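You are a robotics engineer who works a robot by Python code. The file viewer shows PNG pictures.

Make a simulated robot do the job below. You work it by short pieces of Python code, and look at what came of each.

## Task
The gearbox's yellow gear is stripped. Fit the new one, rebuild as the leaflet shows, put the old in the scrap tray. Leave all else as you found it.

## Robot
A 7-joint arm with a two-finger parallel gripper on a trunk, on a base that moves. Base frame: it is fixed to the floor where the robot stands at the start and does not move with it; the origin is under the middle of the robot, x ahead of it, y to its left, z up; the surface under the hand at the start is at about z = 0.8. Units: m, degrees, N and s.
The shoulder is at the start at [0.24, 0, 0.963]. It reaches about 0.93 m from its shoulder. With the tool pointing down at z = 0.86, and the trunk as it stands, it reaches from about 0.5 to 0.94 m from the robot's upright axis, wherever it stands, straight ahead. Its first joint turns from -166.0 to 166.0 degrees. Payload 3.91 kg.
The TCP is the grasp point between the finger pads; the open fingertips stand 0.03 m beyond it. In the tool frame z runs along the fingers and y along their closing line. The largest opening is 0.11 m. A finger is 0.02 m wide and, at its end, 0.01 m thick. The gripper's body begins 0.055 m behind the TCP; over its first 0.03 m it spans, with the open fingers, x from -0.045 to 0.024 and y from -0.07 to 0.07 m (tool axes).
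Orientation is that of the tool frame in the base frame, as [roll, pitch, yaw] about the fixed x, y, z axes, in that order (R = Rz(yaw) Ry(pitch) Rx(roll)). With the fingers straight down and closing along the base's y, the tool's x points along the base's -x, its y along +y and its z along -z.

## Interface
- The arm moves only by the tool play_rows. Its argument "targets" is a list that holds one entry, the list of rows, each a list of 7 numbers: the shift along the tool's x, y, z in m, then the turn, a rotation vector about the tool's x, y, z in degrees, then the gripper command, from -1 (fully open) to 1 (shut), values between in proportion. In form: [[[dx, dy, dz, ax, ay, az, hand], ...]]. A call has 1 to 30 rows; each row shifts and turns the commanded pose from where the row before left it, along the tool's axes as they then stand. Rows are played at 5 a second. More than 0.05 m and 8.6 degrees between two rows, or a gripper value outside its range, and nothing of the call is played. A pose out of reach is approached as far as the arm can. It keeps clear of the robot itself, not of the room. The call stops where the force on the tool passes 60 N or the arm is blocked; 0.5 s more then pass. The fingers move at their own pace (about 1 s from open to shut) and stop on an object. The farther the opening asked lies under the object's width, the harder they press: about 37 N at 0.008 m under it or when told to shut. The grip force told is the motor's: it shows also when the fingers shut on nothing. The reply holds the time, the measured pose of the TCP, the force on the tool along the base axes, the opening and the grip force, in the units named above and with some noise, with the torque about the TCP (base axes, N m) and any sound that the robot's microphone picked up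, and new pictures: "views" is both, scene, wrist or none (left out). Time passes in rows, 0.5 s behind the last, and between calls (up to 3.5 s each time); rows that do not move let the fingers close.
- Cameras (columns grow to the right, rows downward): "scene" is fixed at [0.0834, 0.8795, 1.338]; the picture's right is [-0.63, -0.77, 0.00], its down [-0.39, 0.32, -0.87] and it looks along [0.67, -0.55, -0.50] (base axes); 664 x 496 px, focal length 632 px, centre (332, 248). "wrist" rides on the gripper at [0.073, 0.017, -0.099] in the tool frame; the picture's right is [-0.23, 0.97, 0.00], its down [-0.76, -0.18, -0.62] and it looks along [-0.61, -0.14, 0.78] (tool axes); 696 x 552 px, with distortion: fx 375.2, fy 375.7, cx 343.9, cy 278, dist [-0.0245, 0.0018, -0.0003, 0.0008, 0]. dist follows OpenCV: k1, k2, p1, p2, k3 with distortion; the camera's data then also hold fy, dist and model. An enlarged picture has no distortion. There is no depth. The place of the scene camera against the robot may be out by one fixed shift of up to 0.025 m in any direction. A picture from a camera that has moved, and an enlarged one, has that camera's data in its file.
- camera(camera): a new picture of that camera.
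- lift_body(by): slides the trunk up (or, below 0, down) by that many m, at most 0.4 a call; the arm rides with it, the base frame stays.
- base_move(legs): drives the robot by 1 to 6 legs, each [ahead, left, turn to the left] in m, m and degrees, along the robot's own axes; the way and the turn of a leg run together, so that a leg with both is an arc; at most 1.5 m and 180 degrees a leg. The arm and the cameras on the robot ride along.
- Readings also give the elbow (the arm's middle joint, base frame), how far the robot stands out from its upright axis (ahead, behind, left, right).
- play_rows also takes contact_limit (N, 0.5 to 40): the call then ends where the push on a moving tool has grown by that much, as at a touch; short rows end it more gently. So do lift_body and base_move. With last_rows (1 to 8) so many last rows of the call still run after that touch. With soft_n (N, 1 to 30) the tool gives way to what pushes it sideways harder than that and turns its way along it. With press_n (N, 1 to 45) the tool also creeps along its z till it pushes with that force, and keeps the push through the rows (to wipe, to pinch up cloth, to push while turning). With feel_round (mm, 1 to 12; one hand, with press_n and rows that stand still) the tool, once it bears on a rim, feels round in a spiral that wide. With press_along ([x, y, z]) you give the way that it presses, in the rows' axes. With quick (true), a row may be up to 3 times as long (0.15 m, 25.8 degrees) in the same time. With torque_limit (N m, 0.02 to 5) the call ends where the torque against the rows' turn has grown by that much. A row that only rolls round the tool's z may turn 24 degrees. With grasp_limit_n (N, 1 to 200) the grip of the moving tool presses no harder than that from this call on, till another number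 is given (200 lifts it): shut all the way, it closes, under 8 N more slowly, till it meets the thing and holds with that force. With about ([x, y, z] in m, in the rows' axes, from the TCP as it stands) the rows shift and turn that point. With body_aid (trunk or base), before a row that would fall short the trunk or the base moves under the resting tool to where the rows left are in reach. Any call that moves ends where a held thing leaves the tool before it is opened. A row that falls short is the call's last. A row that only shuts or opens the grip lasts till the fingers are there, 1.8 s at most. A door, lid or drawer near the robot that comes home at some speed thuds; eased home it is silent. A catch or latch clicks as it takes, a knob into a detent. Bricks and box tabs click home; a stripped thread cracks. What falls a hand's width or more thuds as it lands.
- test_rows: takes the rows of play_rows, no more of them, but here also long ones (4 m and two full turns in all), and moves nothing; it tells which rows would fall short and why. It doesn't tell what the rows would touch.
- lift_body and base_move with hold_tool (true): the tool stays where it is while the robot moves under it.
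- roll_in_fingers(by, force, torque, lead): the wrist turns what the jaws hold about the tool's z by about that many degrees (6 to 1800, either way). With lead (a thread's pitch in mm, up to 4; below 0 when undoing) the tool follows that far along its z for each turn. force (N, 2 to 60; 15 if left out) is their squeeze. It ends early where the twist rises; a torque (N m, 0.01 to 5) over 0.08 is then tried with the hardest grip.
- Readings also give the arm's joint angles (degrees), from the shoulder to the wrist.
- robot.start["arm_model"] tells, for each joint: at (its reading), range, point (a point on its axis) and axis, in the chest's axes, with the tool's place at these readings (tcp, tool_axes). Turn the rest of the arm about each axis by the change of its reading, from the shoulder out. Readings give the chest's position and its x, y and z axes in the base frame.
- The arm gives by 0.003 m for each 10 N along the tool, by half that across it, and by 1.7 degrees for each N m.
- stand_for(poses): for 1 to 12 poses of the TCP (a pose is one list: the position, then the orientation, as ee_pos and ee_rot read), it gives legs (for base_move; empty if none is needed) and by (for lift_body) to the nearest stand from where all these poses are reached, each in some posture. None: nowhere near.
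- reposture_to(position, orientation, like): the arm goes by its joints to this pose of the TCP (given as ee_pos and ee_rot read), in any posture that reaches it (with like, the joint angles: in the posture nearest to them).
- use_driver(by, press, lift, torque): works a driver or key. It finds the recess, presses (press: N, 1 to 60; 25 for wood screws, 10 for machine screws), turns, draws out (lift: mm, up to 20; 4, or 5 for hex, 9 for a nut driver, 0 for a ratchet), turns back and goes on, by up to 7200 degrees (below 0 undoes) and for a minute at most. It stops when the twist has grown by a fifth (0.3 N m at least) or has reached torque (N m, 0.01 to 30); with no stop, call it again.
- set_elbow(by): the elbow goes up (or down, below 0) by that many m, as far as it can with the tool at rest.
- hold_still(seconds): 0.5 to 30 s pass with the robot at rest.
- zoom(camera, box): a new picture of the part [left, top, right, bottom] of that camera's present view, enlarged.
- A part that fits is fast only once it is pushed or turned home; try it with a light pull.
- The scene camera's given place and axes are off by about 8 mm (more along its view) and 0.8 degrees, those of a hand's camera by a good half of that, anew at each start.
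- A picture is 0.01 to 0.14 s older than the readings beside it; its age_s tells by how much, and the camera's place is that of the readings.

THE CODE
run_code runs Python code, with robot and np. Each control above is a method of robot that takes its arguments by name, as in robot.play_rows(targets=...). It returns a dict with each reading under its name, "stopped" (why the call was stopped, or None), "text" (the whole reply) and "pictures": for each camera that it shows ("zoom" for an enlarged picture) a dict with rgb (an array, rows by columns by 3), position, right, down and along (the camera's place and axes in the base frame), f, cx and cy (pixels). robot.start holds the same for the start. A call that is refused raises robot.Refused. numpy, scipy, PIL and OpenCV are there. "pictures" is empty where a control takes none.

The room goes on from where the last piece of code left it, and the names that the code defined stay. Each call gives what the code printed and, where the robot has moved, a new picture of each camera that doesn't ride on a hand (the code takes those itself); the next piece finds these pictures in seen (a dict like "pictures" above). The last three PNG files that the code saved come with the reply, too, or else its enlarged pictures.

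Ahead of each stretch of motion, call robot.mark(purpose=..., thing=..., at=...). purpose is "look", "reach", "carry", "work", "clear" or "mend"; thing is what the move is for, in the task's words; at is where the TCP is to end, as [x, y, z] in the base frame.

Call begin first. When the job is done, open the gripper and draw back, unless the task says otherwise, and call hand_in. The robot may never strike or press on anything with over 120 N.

Request:
begin()

```text
The code runs in /workdir/runs/start0.
time: 0.0
ee_pos: [0.5092, 0.2217, 1.0257]
ee_rot: [-179.9, 0.0, 180.0]
force: [0.3, 0.2, -0.2]
ft_torque: [0.0, 0.03, -0.03]
finger_gap: 0.11
grip_force: 0.0
joint angles: [22.0, 105.6, -55.1, 116.2, -58.5, 112.1, -74.6]
elbow: [0.5675, -0.1001, 1.0801]
trunk travel left (down, up): [-0.478, 0.205]
robot x, y, heading: [-0.0016, 0.0025, 0.2]
stands out: [0.639, 0.34, 0.34, 0.34]
chest position: [0.1401, 0.0006, 0.963]
chest axes: [[1.0, 0.0, 0.0], [0.0, 1.0, 0.0], [0.0, 0.0, 1.0]]
at 0 s; pictures: scene
```

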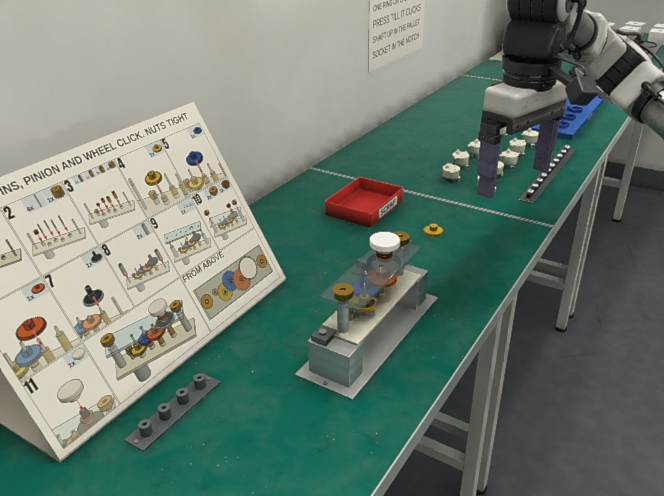

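```python
import PIL.Image as I
print(robot.start.keys())
for k,v in robot.start.items():
    if k!='pictures': print(k,v)
def save(p,n): I.fromarray(p['rgb']).save(n)
def z(cam,box,n):
    r=robot.zoom(camera=cam,box=box); p=r['pictures']['zoom']; save(p,n); return p
p1=z('scene',[0,90,300,314],'a.png')
p2=z('scene',[0,240,300,464],'b.png')
p3=z('scene',[270,215,470,405],'c.png')
print(p1['rgb'].shape, {k:v for k,v in p3.items() if k!='rgb'})
```

```text
dict_keys(['stopped', 'text', 'time', 'ee_pos', 'ee_rot', 'force', 'ft_torque', 'finger_gap', 'grip_force', 'joint angles', 'elbow', 'trunk travel left (down, up)', 'robot x, y, heading', 'stands out', 'chest position', 'chest axes', 'pictures', 'arm_model'])
stopped None
text time: 0.0
ee_pos: [0.5092, 0.2217, 1.0257]
ee_rot: [-179.9, 0.0, 180.0]
force: [0.3, 0.2, -0.2]
ft_torque: [0.0, 0.03, -0.03]
finger_gap: 0.11
grip_force: 0.0
joint angles: [22.0, 105.6, -55.1, 116.2, -58.5, 112.1, -74.6]
elbow: [0.5675, -0.1001, 1.0801]
trunk travel left (down, up): [-0.478, 0.205]
robot x, y, heading: [-0.0016, 0.0025, 0.2]
stands out: [0.639, 0.34, 0.34, 0.34]
chest position: [0.1401, 0.0006, 0.963]
chest axes: [[1.0, 0.0, 0.0], [0.0, 1.0, 0.0], [0.0, 0.0, 1.0]]
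time 0.0
ee_pos [0.5092, 0.2217, 1.0257]
ee_rot [-179.9, 0.0, 180.0]
force [0.3, 0.2, -0.2]
ft_torque [0.0, 0.03, -0.03]
finger_gap 0.11
grip_force 0.0
joint angles [22.0, 105.6, -55.1, 116.2, -58.5, 112.1, -74.6]
elbow [0.5675, -0.1001, 1.0801]
trunk travel left (down, up) [-0.478, 0.205]
robot x, y, heading [-0.0016, 0.0025, 0.2]
stands out [0.639, 0.34, 0.34, 0.34]
chest position [0.1401, 0.0006, 0.963]
chest axes [[1.0, 0.0, 0.0], [0.0, 1.0, 0.0], [0.0, 0.0, 1.0]]
arm_model {'at': [21.99, 105.55, -55.05, 116.2, -58.48, 112.14, -74.55], 'range': [[-164.0, 164.0], [-66.0, 124.0], [-147.0, 147.0], [2.0, 147.0], [-164.0, 164.0], [-115.0, 115.0], [-172.0, 172.0]], 'point': [[0.1, 0.0, 0.1], [0.1, 0.0, 0.0], [0.1965, -0.039, 0.029], [0.4274, -0.101, 0.116], [0.4298, 0.0032, 0.1765], [0.3694, 0.2217, 0.2687], [0.3694, 0.2217, 0.1987]], 'axis': [[0.0, 0.0, -1.0], [-0.3744, -0.9273, 0.0], [0.8933, -0.3607, 0.2681], [-0.4182, -0.4489, 0.7897], [-0.2467, 0.8928, 0.3768], [-0.9639, -0.2664, 0.0001], [-0.0001, -0.0001, -1.0]], 'slides': [False, False, False, False, False, False, False], 'tcp': [0.3694, 0.2217, 0.0637], 'tool_axes': [[-1.0, 0.0, 0.0001], [0.0, 1.0, -0.0001], [-0.0001, -0.0001, -1.0]]}
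(496, 664, 3) {'position': array([0.0834, 0.8795, 1.338 ]), 'right': array([-0.6343, -0.7731,  0.    ]), 'down': array([-0.3876,  0.318 , -0.8652]), 'along': array([ 0.6689, -0.5488, -0.5014]), 'f': 1649.8, 'cx': 232.8, 'cy': 86.1, 'age_s': 0.09}
at 0 s; pictures: a.png, b.png, c.png
```

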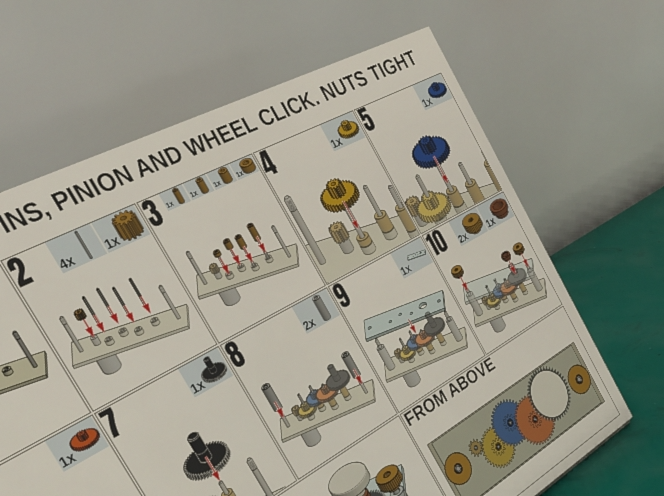

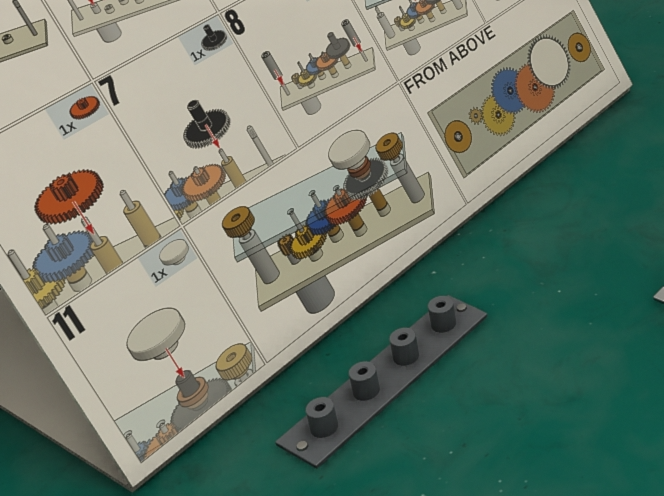

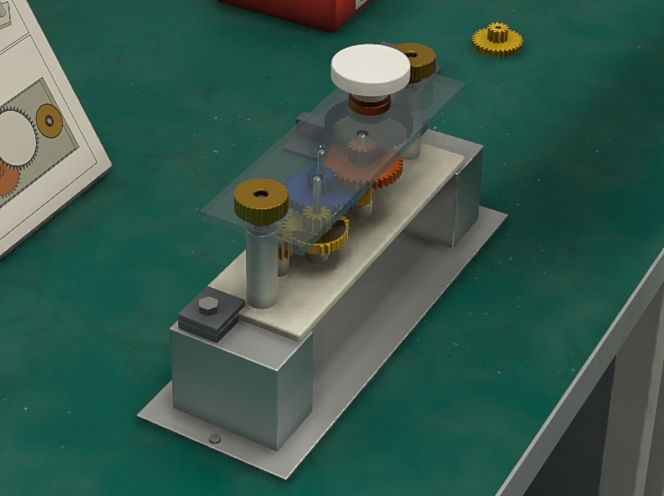

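```python
p1=z('scene',[110,110,222,194],'a.png')
p2=z('scene',[145,175,257,259],'b.png')
p3=z('scene',[90,285,212,385],'c.png')
```

```text
at 0 s; pictures: a.png, b.png, c.png
```

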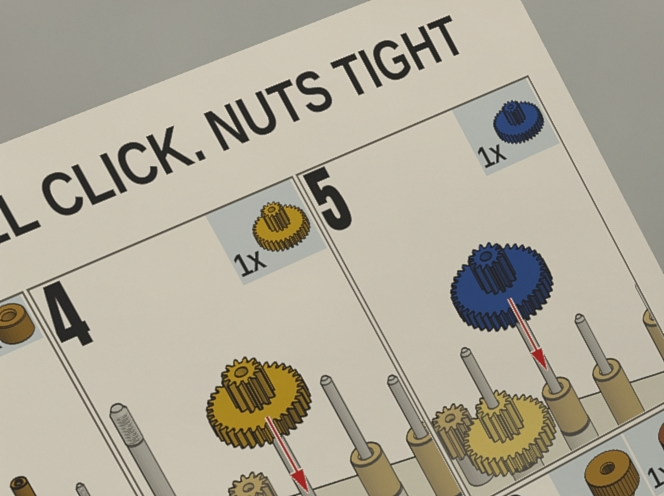

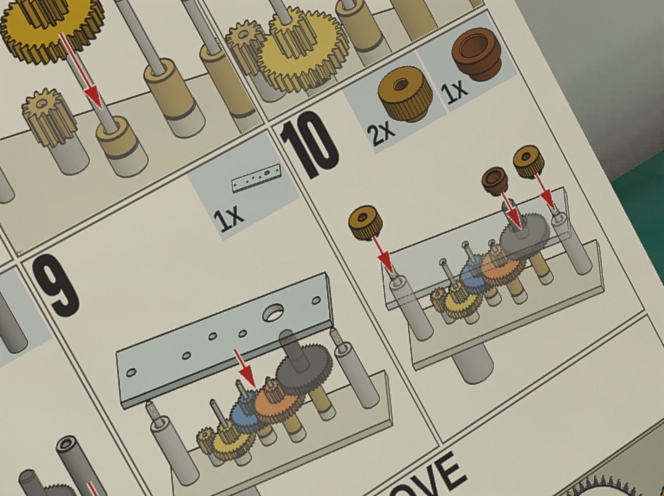

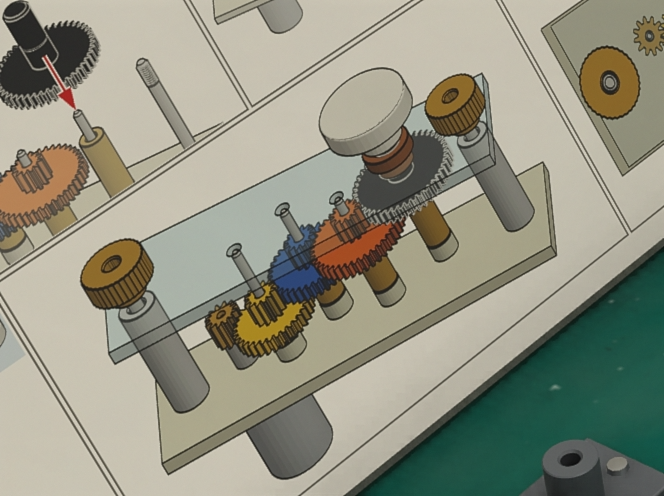

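```python
p1=z('scene',[335,220,445,302],'a.png')
p2=z('scene',[300,265,410,347],'b.png')
r=robot.camera(camera='wrist'); w0=r['pictures']['wrist']; save(w0,'c.png'); print({k:v for k,v in w0.items() if k!='rgb'})
```

```text
{'position': array([0.4361, 0.2375, 1.124 ]), 'right': array([2.275e-01, 9.738e-01, 7.000e-04]), 'down': array([ 0.7606, -0.1781,  0.6243]), 'along': array([ 0.6081, -0.1415, -0.7812]), 'f': 375.2, 'cx': 343.9, 'cy': 278.0, 'fy': 375.7, 'dist': array([-0.0245,  0.0018, -0.0003,  0.0008,  0.    ]), 'model': 'radial', 'age_s': 0.027}
at 0 s; pictures: a.png, b.png, c.png
```

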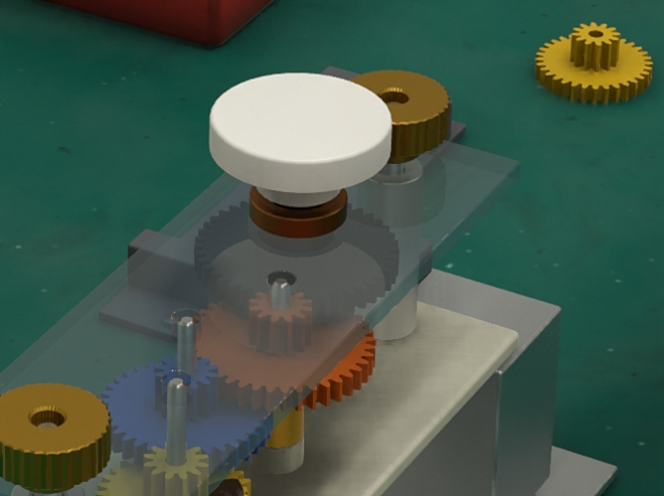

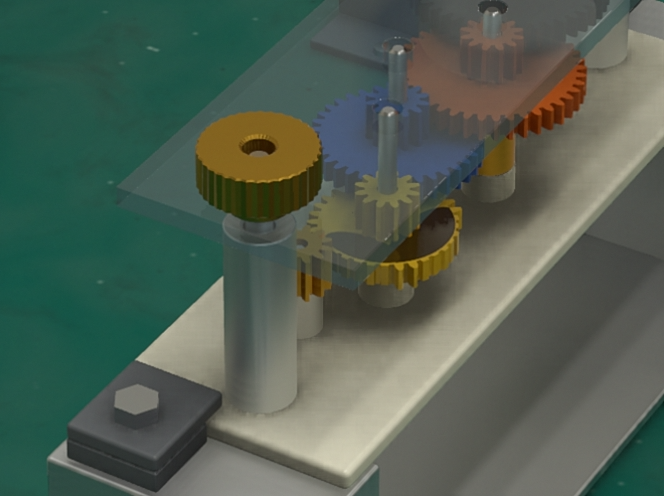

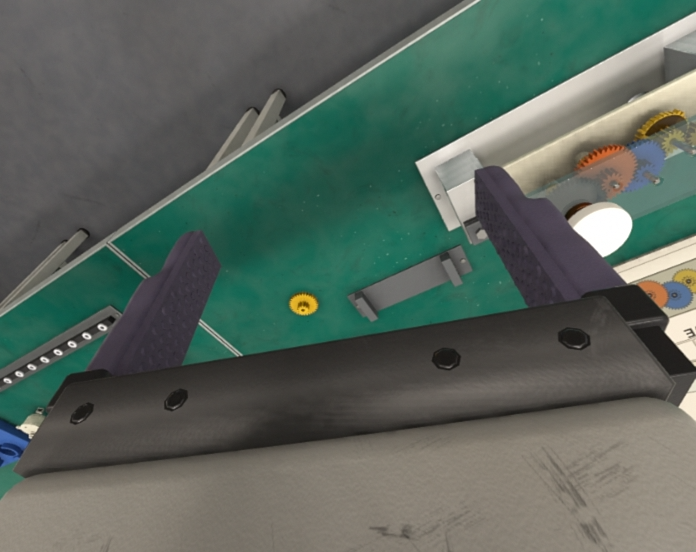

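```python
import cv2
from scipy.spatial.transform import Rotation as Rot
def ray(p,u,v):
    if 'dist' in p and p['dist'] is not None:
        K=np.array([[p['f'],0,p['cx']],[0,p.get('fy',p['f']),p['cy']],[0,0,1.]])
        x,y=cv2.undistortPoints(np.array([[[u,v]]],float),K,np.array(p['dist'],float))[0,0]
    else:
        x=(u-p['cx'])/p['f']; y=(v-p['cy'])/p.get('fy',p['f'])
    d=np.array(p['along'])+x*np.array(p['right'])+y*np.array(p['down'])
    return np.array(p['position'],float), d/np.linalg.norm(d)
def onz(p,u,v,zz):
    o,d=ray(p,u,v); return o+d*(zz-o[2])/d[2]
def proj(p,X):
    X=np.array(X,float)-p['position']; zz=X@p['along']; x=X@p['right']/zz; y=X@p['down']/zz
    if 'dist' in p and p['dist'] is not None:
        k1,k2,p1_,p2_,k3=p['dist']; r2=x*x+y*y; s=1+k1*r2+k2*r2*r2+k3*r2**3
        x,y=x*s+2*p1_*x*y+p2_*(r2+2*x*x), y*s+p1_*(r2+2*y*y)+2*p2_*x*y
    return np.stack([p['cx']+p['f']*x,p['cy']+p.get('fy',p['f'])*y],-1)
def tri(obs):
    A=np.zeros((3,3));b=np.zeros(3);R=[]
    for p,u,v in obs:
        o,d=ray(p,u,v); M=np.eye(3)-np.outer(d,d); A+=M;b+=M@o;R.append((o,M))
    X=np.linalg.solve(A,b); return X,[float(np.linalg.norm(M@(X-o))) for o,M in R]
np.set_printoptions(precision=4,suppress=True,linewidth=150)
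s0=robot.start['pictures']['scene']
print('new gear',tri([(s0,433,229),(w0,303,304)]))
print('wheel',tri([(s0,384.5,239.5),(w0,603,228)]))
for n,uv in dict(edge1=(372,494),edge2=(552,226),tray=(365,207),b1=(296,376),b2=(353,399),b3=(437,297),peg1=(145,437),peg4=(200,388),leaf1=(60,461),leaf2=(286,279)).items():
    print(n,onz(s0,*uv,0.8))
for n,uv in dict(edge1=(107,243),edge2=(476,1),rest1=(360,305),rest2=(460,260),b3=(416,163)).items():
    print(n,onz(w0,*uv,0.8))
pa=z('wrist',[270,220,490,350],'a.png')
pb=z('wrist',[530,90,696,270],'b.png')
pc=z('scene',[350,0,460,82],'c.png')
```

```text
new gear (array([0.715 , 0.1276, 0.8109]), [0.007152792692147262, 0.007152792692147175])
wheel (array([0.5932, 0.3678, 0.929 ]), [0.005836070704918174, 0.00583607070491828])
edge1 [0.3901 0.5753 0.8   ]
edge2 [ 0.6103 -0.0668  0.8   ]
tray [0.882  0.1427 0.8   ]
b1 [0.5816 0.5294 0.8   ]
b2 [0.5052 0.5008 0.8   ]
b3 [0.5883 0.2619 0.8   ]
peg1 [0.6076 0.7203 0.8   ]
peg4 [0.6388 0.6335 0.8   ]
leaf1 [0.6338 0.8056 0.8   ]
leaf2 [0.772  0.4077 0.8   ]
edge1 [ 0.587  -0.0504  0.8   ]
edge2 [0.4673 0.3256 0.8   ]
rest1 [0.732 0.188 0.8  ]
rest2 [0.6927 0.305  0.8   ]
b3 [0.5755 0.271  0.8   ]
at 0 s; pictures: a.png, b.png, c.png
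```

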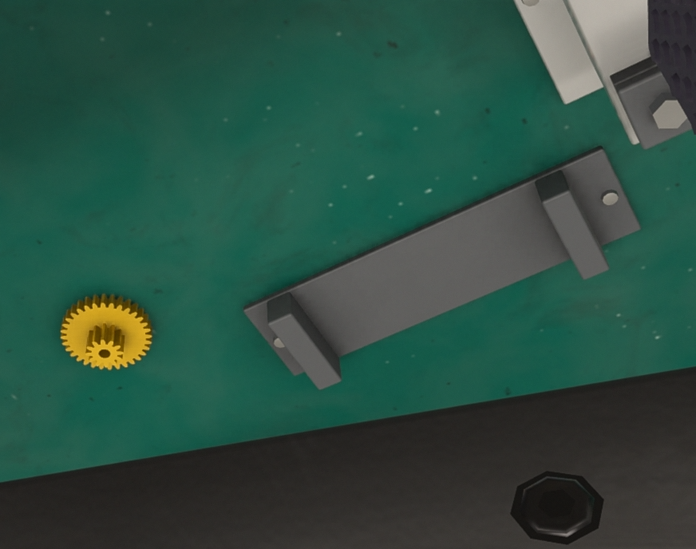

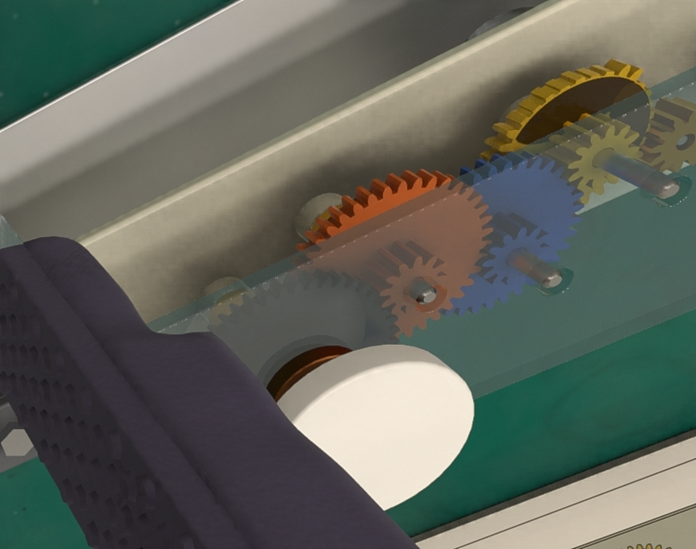

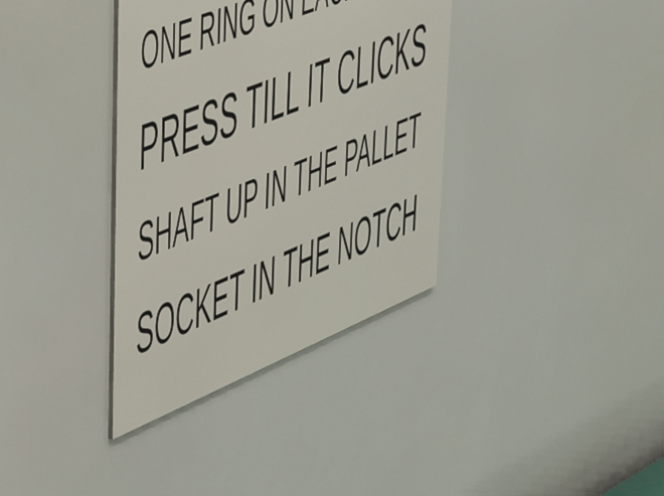

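```python
import time
t=time.time()
for i in range(4):
    r=robot.camera(camera='wrist'); p=r['pictures']['wrist']
    print([k for k in r.keys()] if i==0 else '', r.get('ee_pos'), p['position'],p['along'],p['right'])
print(time.time()-t); print(r['text'])
t=time.time()
r=robot.zoom(camera='wrist',box=[0,0,174,138]); p=r['pictures']['zoom'];print({k:v for k,v in p.items() if k!='rgb'},p['rgb'].shape,time.time()-t); print(r['text'])
r=robot.zoom(camera='wrist',box=[174,138,348,276]); p=r['pictures']['zoom'];print({k:v for k,v in p.items() if k!='rgb'},p['rgb'].shape,time.time()-t)
r=robot.zoom(camera='scene',box=[166,124,332,248]); p=r['pictures']['zoom'];print({k:v for k,v in p.items() if k!='rgb'},p['rgb'].shape,time.time()-t)
p1=z('scene',[180,235,292,325],'a.png')
p2=z('scene',[20,335,140,455],'b.png')
p3=z('scene',[0,245,130,375],'c.png')
```

```text
['stopped', 'text', 'taken', 'pictures'] None [0.4361 0.2375 1.124 ] [ 0.6081 -0.1415 -0.7812] [0.2275 0.9738 0.0007]
 None [0.4361 0.2375 1.124 ] [ 0.6081 -0.1415 -0.7812] [0.2275 0.9738 0.0007]
 None [0.4361 0.2375 1.124 ] [ 0.6081 -0.1415 -0.7812] [0.2275 0.9738 0.0007]
 None [0.4361 0.2375 1.124 ] [ 0.6081 -0.1415 -0.7812] [0.2275 0.9738 0.0007]
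4.678104639053345
taken
{'position': array([0.4361, 0.2375, 1.124 ]), 'right': array([0.2275, 0.9738, 0.0007]), 'down': array([ 0.7606, -0.1781,  0.6243]), 'along': array([ 0.6081, -0.1415, -0.7812]), 'f': 1411.2, 'cx': 1340.5, 'cy': 1079.5, 'age_s': 0.027} (549, 696, 3) 0.9752902984619141
3.76 times; it has an f, cx and cy of its own
{'position': array([0.4361, 0.2375, 1.124 ]), 'right': array([0.2275, 0.9738, 0.0007]), 'down': array([ 0.7606, -0.1781,  0.6243]), 'along': array([ 0.6081, -0.1415, -0.7812]), 'f': 1482.0, 'cx': 678.6, 'cy': 557.0, 'age_s': 0.027} (549, 696, 3) 2.2042653560638428
{'position': array([0.0834, 0.8795, 1.338 ]), 'right': array([-0.6343, -0.7731,  0.    ]), 'down': array([-0.3876,  0.318 , -0.8652]), 'along': array([ 0.6689, -0.5488, -0.5014]), 'f': 2527.9, 'cx': 664.0, 'cy': 496.0, 'age_s': 0.09} (496, 664, 3) 3.027100086212158
at 0 s; pictures: a.png, b.png, c.png
```

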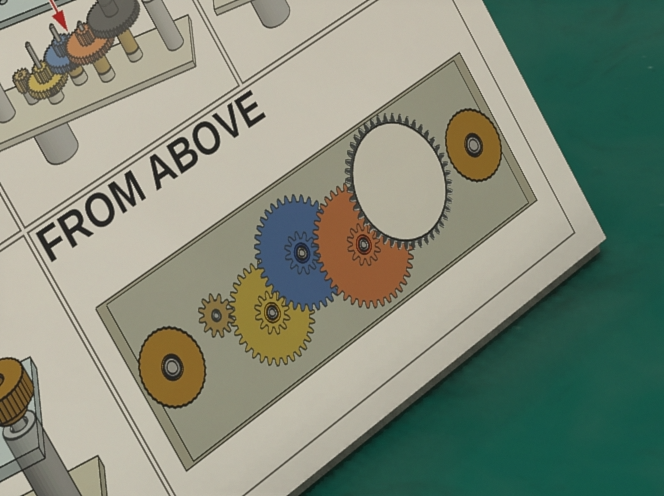

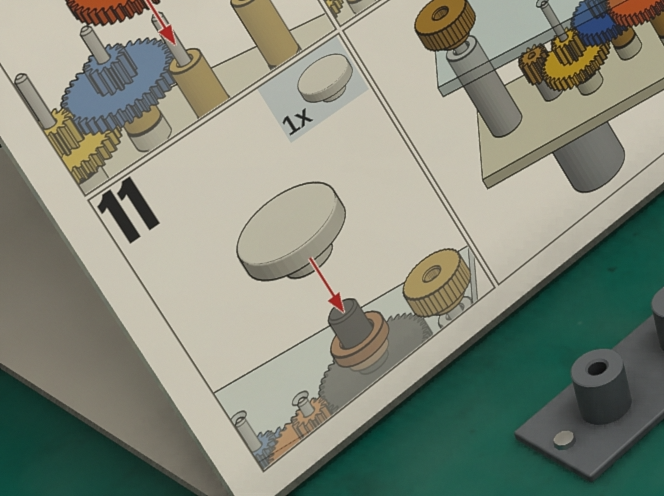

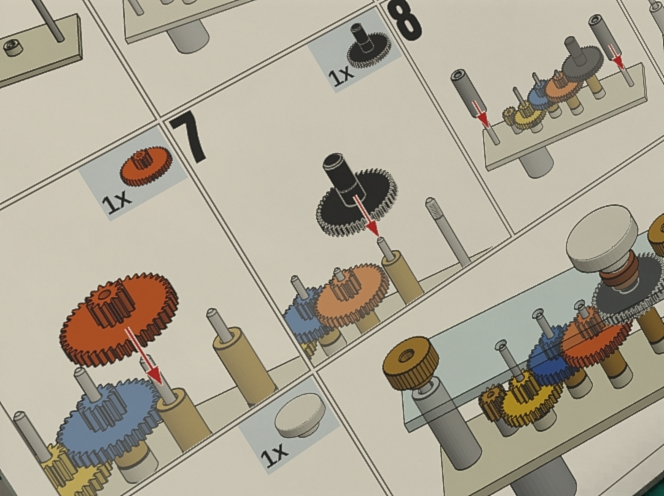

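```python
import pickle
from scipy.spatial.transform import Slerp
CAM={'scene':(664,496,632.,332.,248.),'wrist':(696,552,375.2,343.9,278.)}
DB={}
ST={'pos':np.array(robot.start['ee_pos'],float),'rot':np.array(robot.start['ee_rot'],float),'gap':0.11,'hand':-1.0}
def RM(e): return Rot.from_euler('xyz',e,degrees=True).as_matrix()
def mosaic(cam,name,box=None,s=3):
    W,H,f0,cx0,cy0=CAM[cam]
    if box is None: box=[0,0,W,H]
    l,t,r_,b=box; tw,th=W/s,H/s
    nx=int(np.ceil((r_-l)/tw-1e-6)); ny=int(np.ceil((b-t)/th-1e-6))
    f=f0*s; cx=(cx0-l)*s-0.5; cy=(cy0-t)*s-0.5; w=int((r_-l)*s); h=int((b-t)*s)
    acc=np.zeros((h,w,3),np.float32); wt=np.zeros((h,w),np.float32)
    for x0 in (np.linspace(l,r_-tw,nx) if nx>1 else [min(max((l+r_-tw)/2,0),W-tw)]):
        for y0 in (np.linspace(t,b-th,ny) if ny>1 else [min(max((t+b-th)/2,0),H-th)]):
            p=robot.zoom(camera=cam,box=[int(max(0,np.floor(x0-1))),int(max(0,np.floor(y0-1))),int(min(W,np.ceil(x0+tw+1))),int(min(H,np.ceil(y0+th+1)))])['pictures']['zoom']
            k=f/p['f']; M=np.array([[k,0,cx-k*(p['cx']-.5)],[0,k,cy-k*(p['cy']-.5)]])
            im=cv2.warpAffine(p['rgb'].astype(np.float32),M,(w,h),flags=cv2.INTER_CUBIC,borderMode=cv2.BORDER_REPLICATE)
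            m=cv2.warpAffine(np.ones(p['rgb'].shape[:2],np.float32),M,(w,h))
            acc+=im*m[...,None]; wt+=m
    out={k:np.array(p[k],float) for k in('position','right','down','along')}
    out.update(rgb=np.clip(acc/np.maximum(wt,1e-6)[...,None],0,255).astype(np.uint8),f=f,cx=cx,cy=cy,cam=cam,ee=ST['pos'].copy(),er=ST['rot'].copy(),gap=ST['gap'],name=name)
    DB[name]=out; return out
t=time.time()
m=mosaic('wrist','w0',[0,0,696,460],3); save(m,'a.png')
m=mosaic('scene','s0',[100,150,598,496],4); save(m,'b.png')
m=mosaic('scene','s0g',[290,215,450,405],6); save(m,'c.png')
print(time.time()-t)
```

```text
31.348488330841064
at 0 s; pictures: b.png, c.png
```

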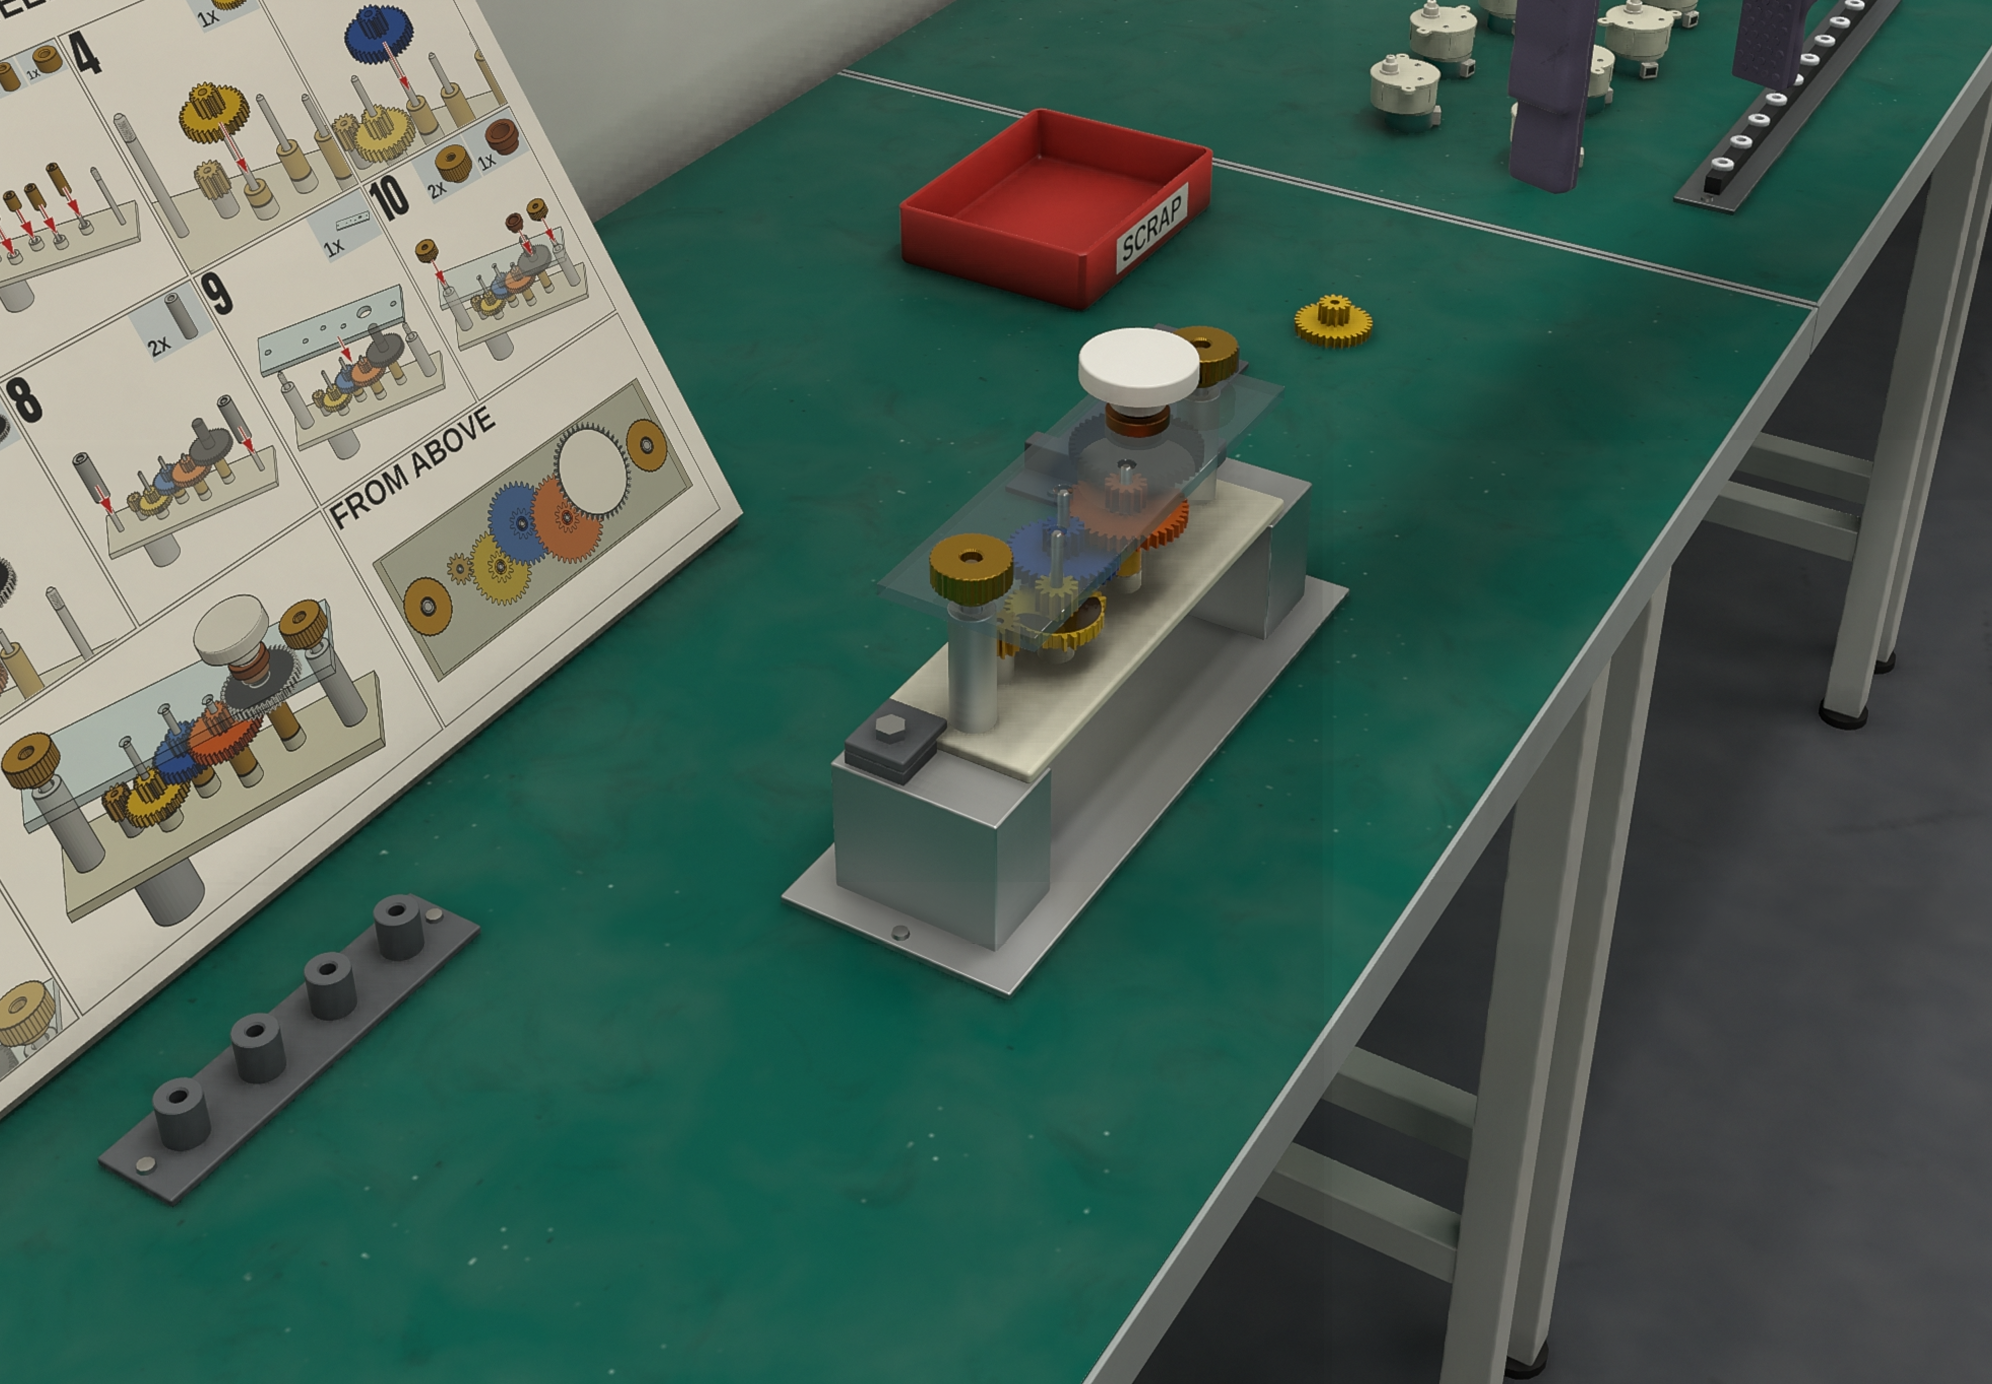

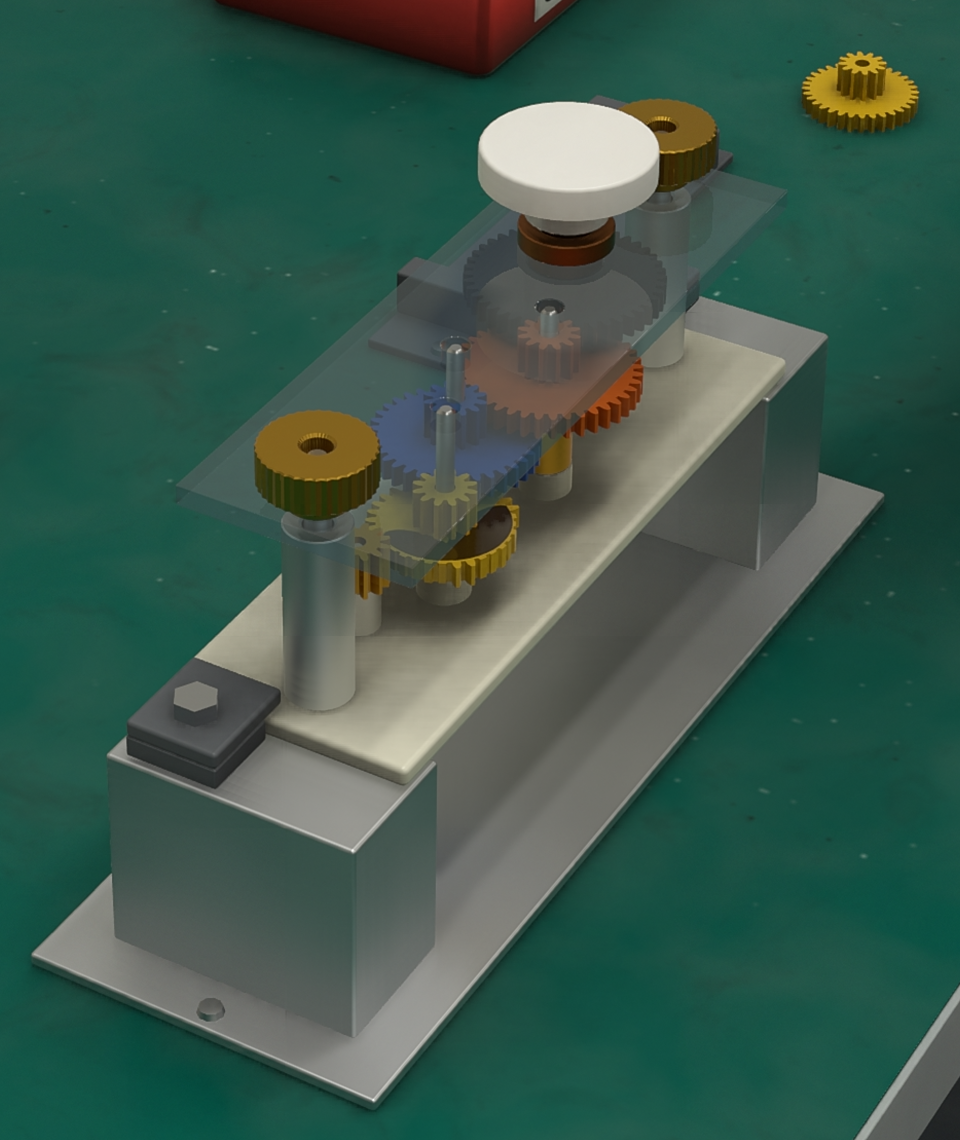

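```python
def Rdown(yaw): return RM([180,0,yaw])
def mkrows(p0,R0,wps,h0,vmax=0.045,amax=8.0,ease=True):
    # wps: list of (pos,R,hand); straight pieces, gentle start and end
    rows=[]; P=[np.array(p0,float)]; Rs=[R0]; Hs=[h0]; L=[0]
    for w in wps:
        p,R,h=w[:3]; v=w[3] if len(w)>3 else vmax
        a=np.degrees(Rot.from_matrix(Rs[-1].T@R).magnitude()); d=np.linalg.norm(np.array(p)-P[-1])
        L.append(max(d/v,a/amax,1e-6)); P.append(np.array(p,float)); Rs.append(R); Hs.append(h)
    pp,RR=P[0],Rs[0]
    for i in range(1,len(P)):
        n=int(np.ceil(L[i])); w=[1.]*n
        if ease and L[i]>0.6:
            if i==1: w=[0.4]+w
            if i==len(P)-1: w=w+[0.4]
        ss=np.cumsum(w)/np.sum(w); rv=Rot.from_matrix(Rs[i-1].T@Rs[i]).as_rotvec()
        for s in ss:
            p=P[i-1]+(P[i]-P[i-1])*s; R=Rs[i-1]@Rot.from_rotvec(rv*s).as_matrix()
            rows.append([*map(float,RR.T@(p-pp)),*map(float,np.degrees(Rot.from_matrix(RR.T@R).as_rotvec())),float(Hs[i])]); pp,RR=p,R
    return rows
def H(gap): return float(np.clip(1-2*gap/0.11,-1,1))
LOG=[]
def upd(r,show=True):
    ST['pos']=np.array(r['ee_pos'],float); ST['rot']=np.array(r['ee_rot'],float); ST['gap']=r['finger_gap']; ST['r']=r
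    LOG.append({k:v for k,v in r.items() if k!='pictures'})
    if show: print(r['text'])
    return r
Y=108.9
for n,p in dict(wheel=[0.585,0.37,0.95],nutL=[0.55,0.475,0.94],new=[0.71,0.13,0.83],tray=[0.87,0.15,0.87],park=[0.48,0.6,0.83],park2=[0.62,0.12,0.83],park3=[0.68,0.4,0.83]).items():
    rows=mkrows(ST['pos'],RM(ST['rot']),[(p,Rdown(Y),-1)],-1)
    print(n,len(rows),robot.test_rows(targets=[rows])['text'])
```

```text
wheel 11 every row is in reach
nutL 11 every row is in reach
new 11 every row is in reach
tray 11 every row is in reach
park 12 every row is in reach
park2 11 every row is in reach
park3 11 every row is in reach
at 0 s; pictures: scene
```

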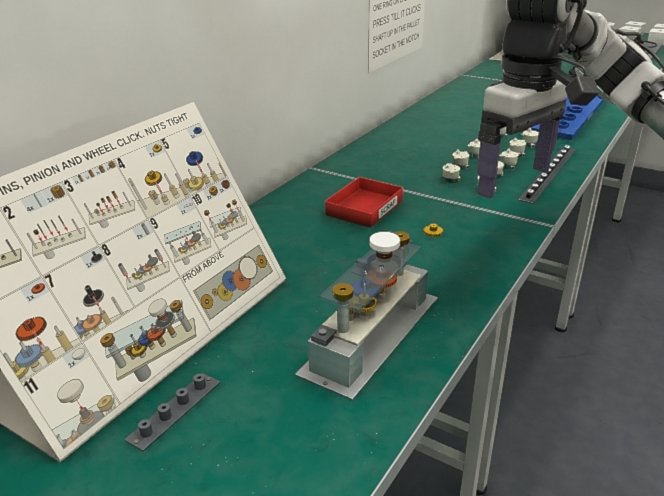

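```python
ST['cp']=ST['pos'].copy(); ST['cR']=RM(ST['rot'])
def go(wps,tail=0,show=True,frm='cmd',vmax=0.045,ease=True,**kw):
    p0,R0=(ST['cp'],ST['cR']) if frm=='cmd' else (ST['pos'],RM(ST['rot']))
    rows=mkrows(p0,R0,wps,ST['hand'],vmax=vmax,ease=ease)
    rows+=[[0,0,0,0,0,0,rows[-1][6]]]*tail
    r=robot.play_rows(targets=[rows],**kw)
    ST['cp']=np.array(wps[-1][0],float); ST['cR']=wps[-1][1]; ST['hand']=rows[-1][6]
    upd(r,show); print('meas-cmd mm',(ST['pos']-ST['cp'])*1000,'stopped',r['stopped']); return r
robot.mark(purpose='reach',thing='wheel',at=[0.585,0.37,0.95])
r=go([([0.55,0.30,1.025],Rdown(143),H(0.09))])
m=mosaic('wrist','w1',[0,0,696,420],3); I.fromarray(m['rgb']).resize((1392,840)).save('a.png')
print(m['position'],m['along'])
```

```text
time: 1.9
ee_pos: [0.552, 0.2997, 1.0246]
ee_rot: [-179.9, 0.1, 143.1]
force: [-0.4, -0.2, 0.8]
ft_torque: [0.02, -0.01, 0.04]
finger_gap: 0.09
grip_force: 0.0
joint angles: [14.4, 115.9, -68.9, 101.9, -59.6, 103.2, -47.2]
elbow: [0.5556, -0.048, 1.1323]
joints allow a turn about the tool's z of: [220.0, -130.0]
trunk travel left (down, up): [-0.478, 0.205]
robot x, y, heading: [-0.0016, 0.0025, 0.2]
stands out: [0.634, 0.34, 0.384, 0.34]
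chest position: [0.14, 0.0006, 0.9625]
chest axes: [[1.0, 0.0, 0.0001], [0.0, 1.0, 0.0001], [-0.0001, -0.0001, 1.0]]
meas-cmd mm [ 2.  -0.3 -0.4] stopped None
[0.501  0.359  1.1226] [ 0.4014 -0.4778 -0.7814]
at 2 s; pictures: scene, a.png
```

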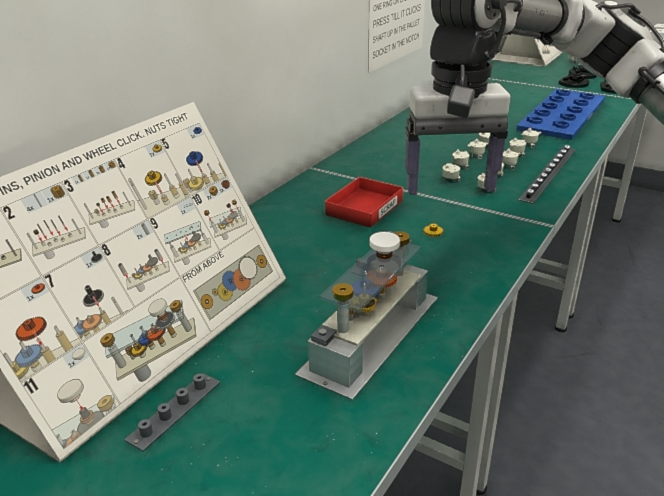

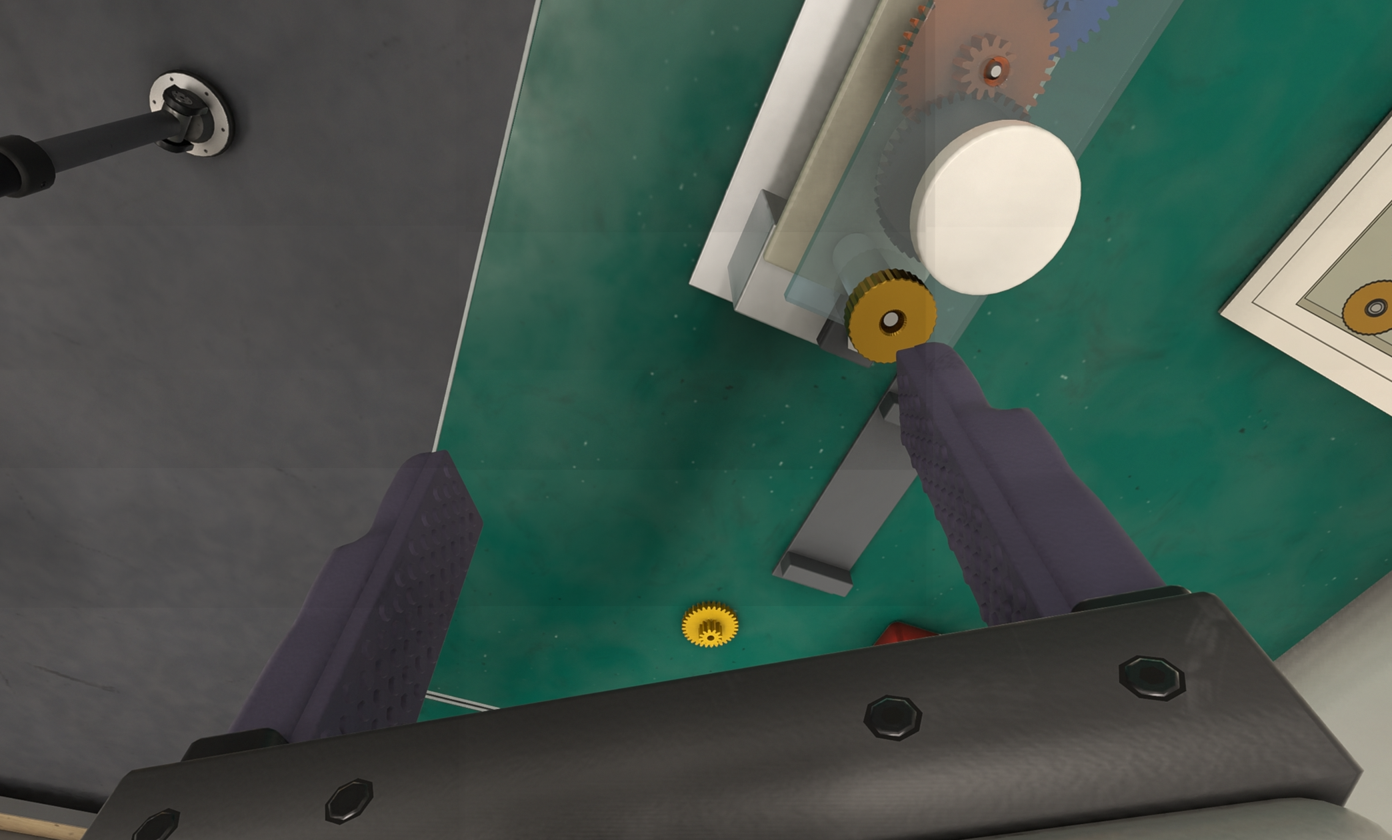

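```python
m=mosaic('scene','s1f',[395,120,515,202],6); save(m,'a.png')
w1=DB['w1']
print('wheel',tri([(w1,999*1.5,208*1.5),(w0,603,229)]))
print('new',tri([(w1,710.5*1.5,638*1.5),(pa,104,353)]))
print('pin3',tri([(w1,995.5*1.5,71*1.5),(pb,428,297)]))
for n in ('w0','w1'):
    p=DB[n]; R=RM(p['er']); print(R.T@(p['position']-p['ee']), R.T@p['right'],R.T@p['down'],R.T@p['along'])
```

```text
wheel (array([0.5945, 0.3715, 0.9182]), [0.0005261903932191761, 0.0005261903932189286])
new (array([0.7176, 0.1233, 0.8045]), [0.0022587750987754563, 0.0022587750987755916])
pin3 (array([0.5791, 0.3914, 0.893 ]), [0.00233903401343079, 0.002339034013430842])
[ 0.0731  0.0156 -0.0983] [-0.2275  0.9738 -0.0024] [-0.7606 -0.1792 -0.624 ] [-0.6081 -0.1401  0.7814]
[ 0.0762  0.0166 -0.0982] [-0.2268  0.974  -0.0019] [-0.762  -0.1787 -0.6225] [-0.6065 -0.1397  0.7827]
at 2 s; pictures: a.png
```

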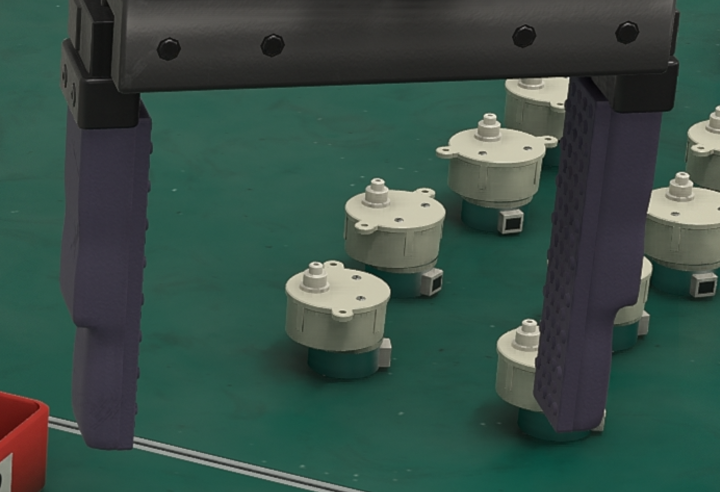

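```python
for i in range(3):
    r=robot.hold_still(seconds=0.5); upd(r,False)
    p=robot.camera(camera='wrist')['pictures']['wrist']
    print(r['time'],r['ee_pos'],r['ee_rot'],p['position'],p['along'],p['right'],r['joint angles'],r['chest position'],r['force'],r['elbow'])
```

```text
2.4 [0.552, 0.2998, 1.0246] [179.9, 0.1, 143.2] [0.5009 0.3588 1.1226] [ 0.4029 -0.4762 -0.7816] [0.7651 0.644  0.0021] [14.5, 115.9, -68.8, 102.0, -59.6, 103.1, -47.2] [0.1401, 0.0006, 0.9625] [-0.5, 0.4, -0.5] [0.5585, -0.0466, 1.1323]
2.9 [0.552, 0.2997, 1.0245] [179.9, 0.1, 143.3] [0.5032 0.3575 1.1233] [ 0.4045 -0.4767 -0.7805] [0.7647 0.6444 0.0028] [14.5, 115.8, -68.8, 102.0, -59.6, 103.1, -47.3] [0.1401, 0.0006, 0.9625] [0.2, -0.1, 0.4] [0.5585, -0.0466, 1.1323]
3.4 [0.552, 0.2997, 1.0245] [179.9, 0.1, 143.3] [0.5032 0.3575 1.1233] [ 0.4045 -0.4767 -0.7805] [0.7647 0.6444 0.0028] [14.5, 115.9, -68.8, 102.0, -59.6, 103.1, -47.3] [0.1401, 0.0006, 0.9625] [-0.3, -0.3, -0.3] [0.5585, -0.0466, 1.1323]
at 3 s; pictures: scene
```

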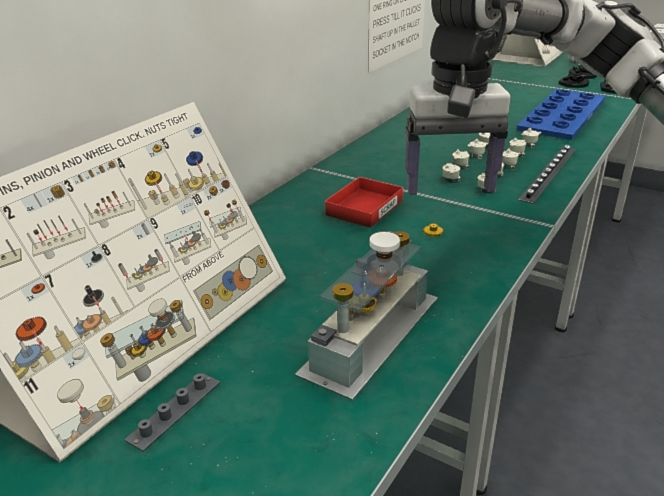

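```python
m=mosaic('wrist','w1b',[0,0,696,420],3); print(m['position'],m['along'])
m2=mosaic('scene','s1fb',[395,120,515,202],6)
def shift(a,b,box):
    l,t,r_,bb=box
    A=cv2.cvtColor(a[t:bb,l:r_],cv2.COLOR_RGB2GRAY).astype(np.float32);B=cv2.cvtColor(b[t:bb,l:r_],cv2.COLOR_RGB2GRAY).astype(np.float32)
    return cv2.phaseCorrelate(A,B,cv2.createHanningWindow(A.shape[::-1],cv2.CV_32F))
print(shift(w1['rgb'],m['rgb'],[1250,400,1420,510]),shift(w1['rgb'],m['rgb'],[1000,880,1130,990]),shift(w1['rgb'],m['rgb'],[1400,30,1600,200]))
print(shift(DB['s1f']['rgb'],m2['rgb'],[100,10,330,100]))
print(LOG[-1]['text'])
```

```text
[0.5032 0.3575 1.1233] [ 0.4045 -0.4767 -0.7805]
((-2.0102639512285094, 0.8657069344026169), 0.9076904482311673) ((-1.8194363474520827, 0.15831369004094853), 0.942430574864517) ((-2.2689769275649354, 1.8515705234927395), 0.9313501912222968)
((0.6437469861848086, -0.694515929359774), 0.8784639766260429)
time: 3.4
ee_pos: [0.552, 0.2997, 1.0245]
ee_rot: [179.9, 0.1, 143.3]
force: [-0.3, -0.3, -0.3]
mean force: [-0.13, -0.18, -0.15]
ft_torque: [0.01, -0.02, 0.01]
finger_gap: 0.09
grip_force: 0.2
joint angles: [14.5, 115.9, -68.8, 102.0, -59.6, 103.1, -47.3]
elbow: [0.5585, -0.0466, 1.1323]
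trunk travel left (down, up): [-0.478, 0.205]
robot x, y, heading: [-0.0016, 0.0025, 0.2]
stands out: [0.634, 0.34, 0.384, 0.34]
chest position: [0.1401, 0.0006, 0.9625]
chest axes: [[1.0, 0.0, 0.0], [0.0, 1.0, 0.0], [0.0, 0.0, 1.0]]
at 3 s; pictures: 084_zoom.png, 085_zoom.png, 086_zoom.png
```

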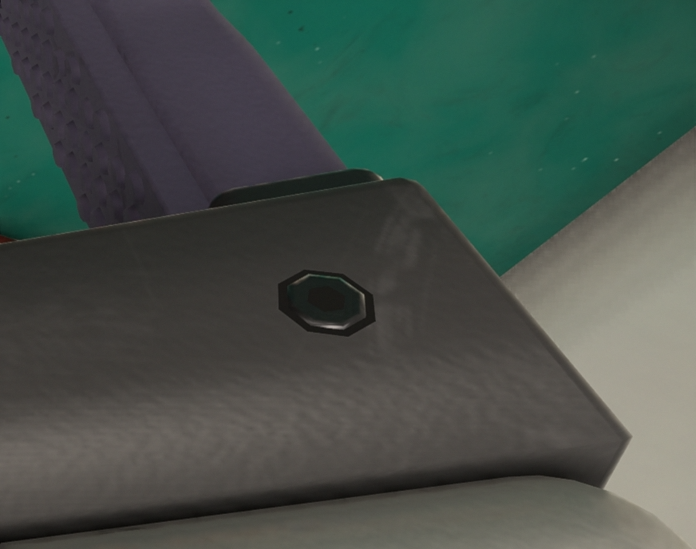

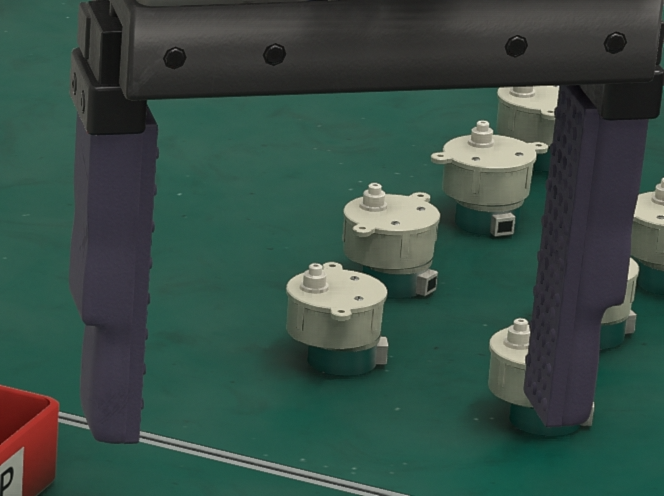

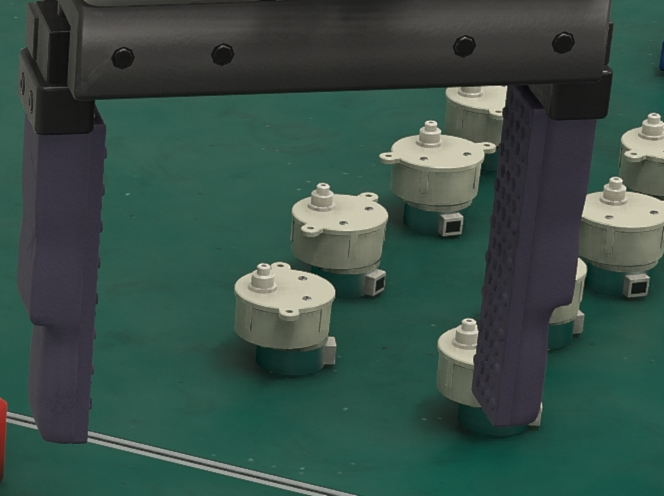

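```python
robot.mark(purpose='reach',thing='wheel',at=[0.593,0.37,0.945])
r=go([([0.592,0.370,1.015],Rdown(108.9),H(0.07))],frm='meas',tail=1)
m=mosaic('wrist','w2',[0,0,696,420],3); I.fromarray(m['rgb']).resize((1392,840)).save('a.png')
print(m['position'],m['along'])
m=mosaic('scene','s2f',[330,130,440,212],6); save(m,'b.png')
```

```text
time: 5.2
ee_pos: [0.5912, 0.37, 1.0168]
ee_rot: [-179.7, 0.0, 108.6]
force: [-0.2, 0.3, 0.4]
ft_torque: [-0.03, 0.02, -0.01]
finger_gap: 0.0701
grip_force: 0.1
joint angles: [2.5, 117.0, -78.6, 86.6, -62.9, 101.7, -19.0]
elbow: [0.5599, 0.0214, 1.1324]
joints allow a turn about the tool's z of: [190.0, -150.0]
trunk travel left (down, up): [-0.478, 0.205]
robot x, y, heading: [-0.0016, 0.0025, 0.2]
stands out: [0.652, 0.34, 0.47, 0.34]
chest position: [0.1413, -0.0003, 0.9634]
chest axes: [[1.0, 0.0, 0.0], [0.0, 1.0, 0.0], [0.0, 0.0, 1.0]]
meas-cmd mm [-0.8  0.   1.8] stopped None
[0.5852 0.4445 1.1145] [ 0.0573 -0.6222 -0.7807]
at 5 s; pictures: scene, a.png, b.png
```

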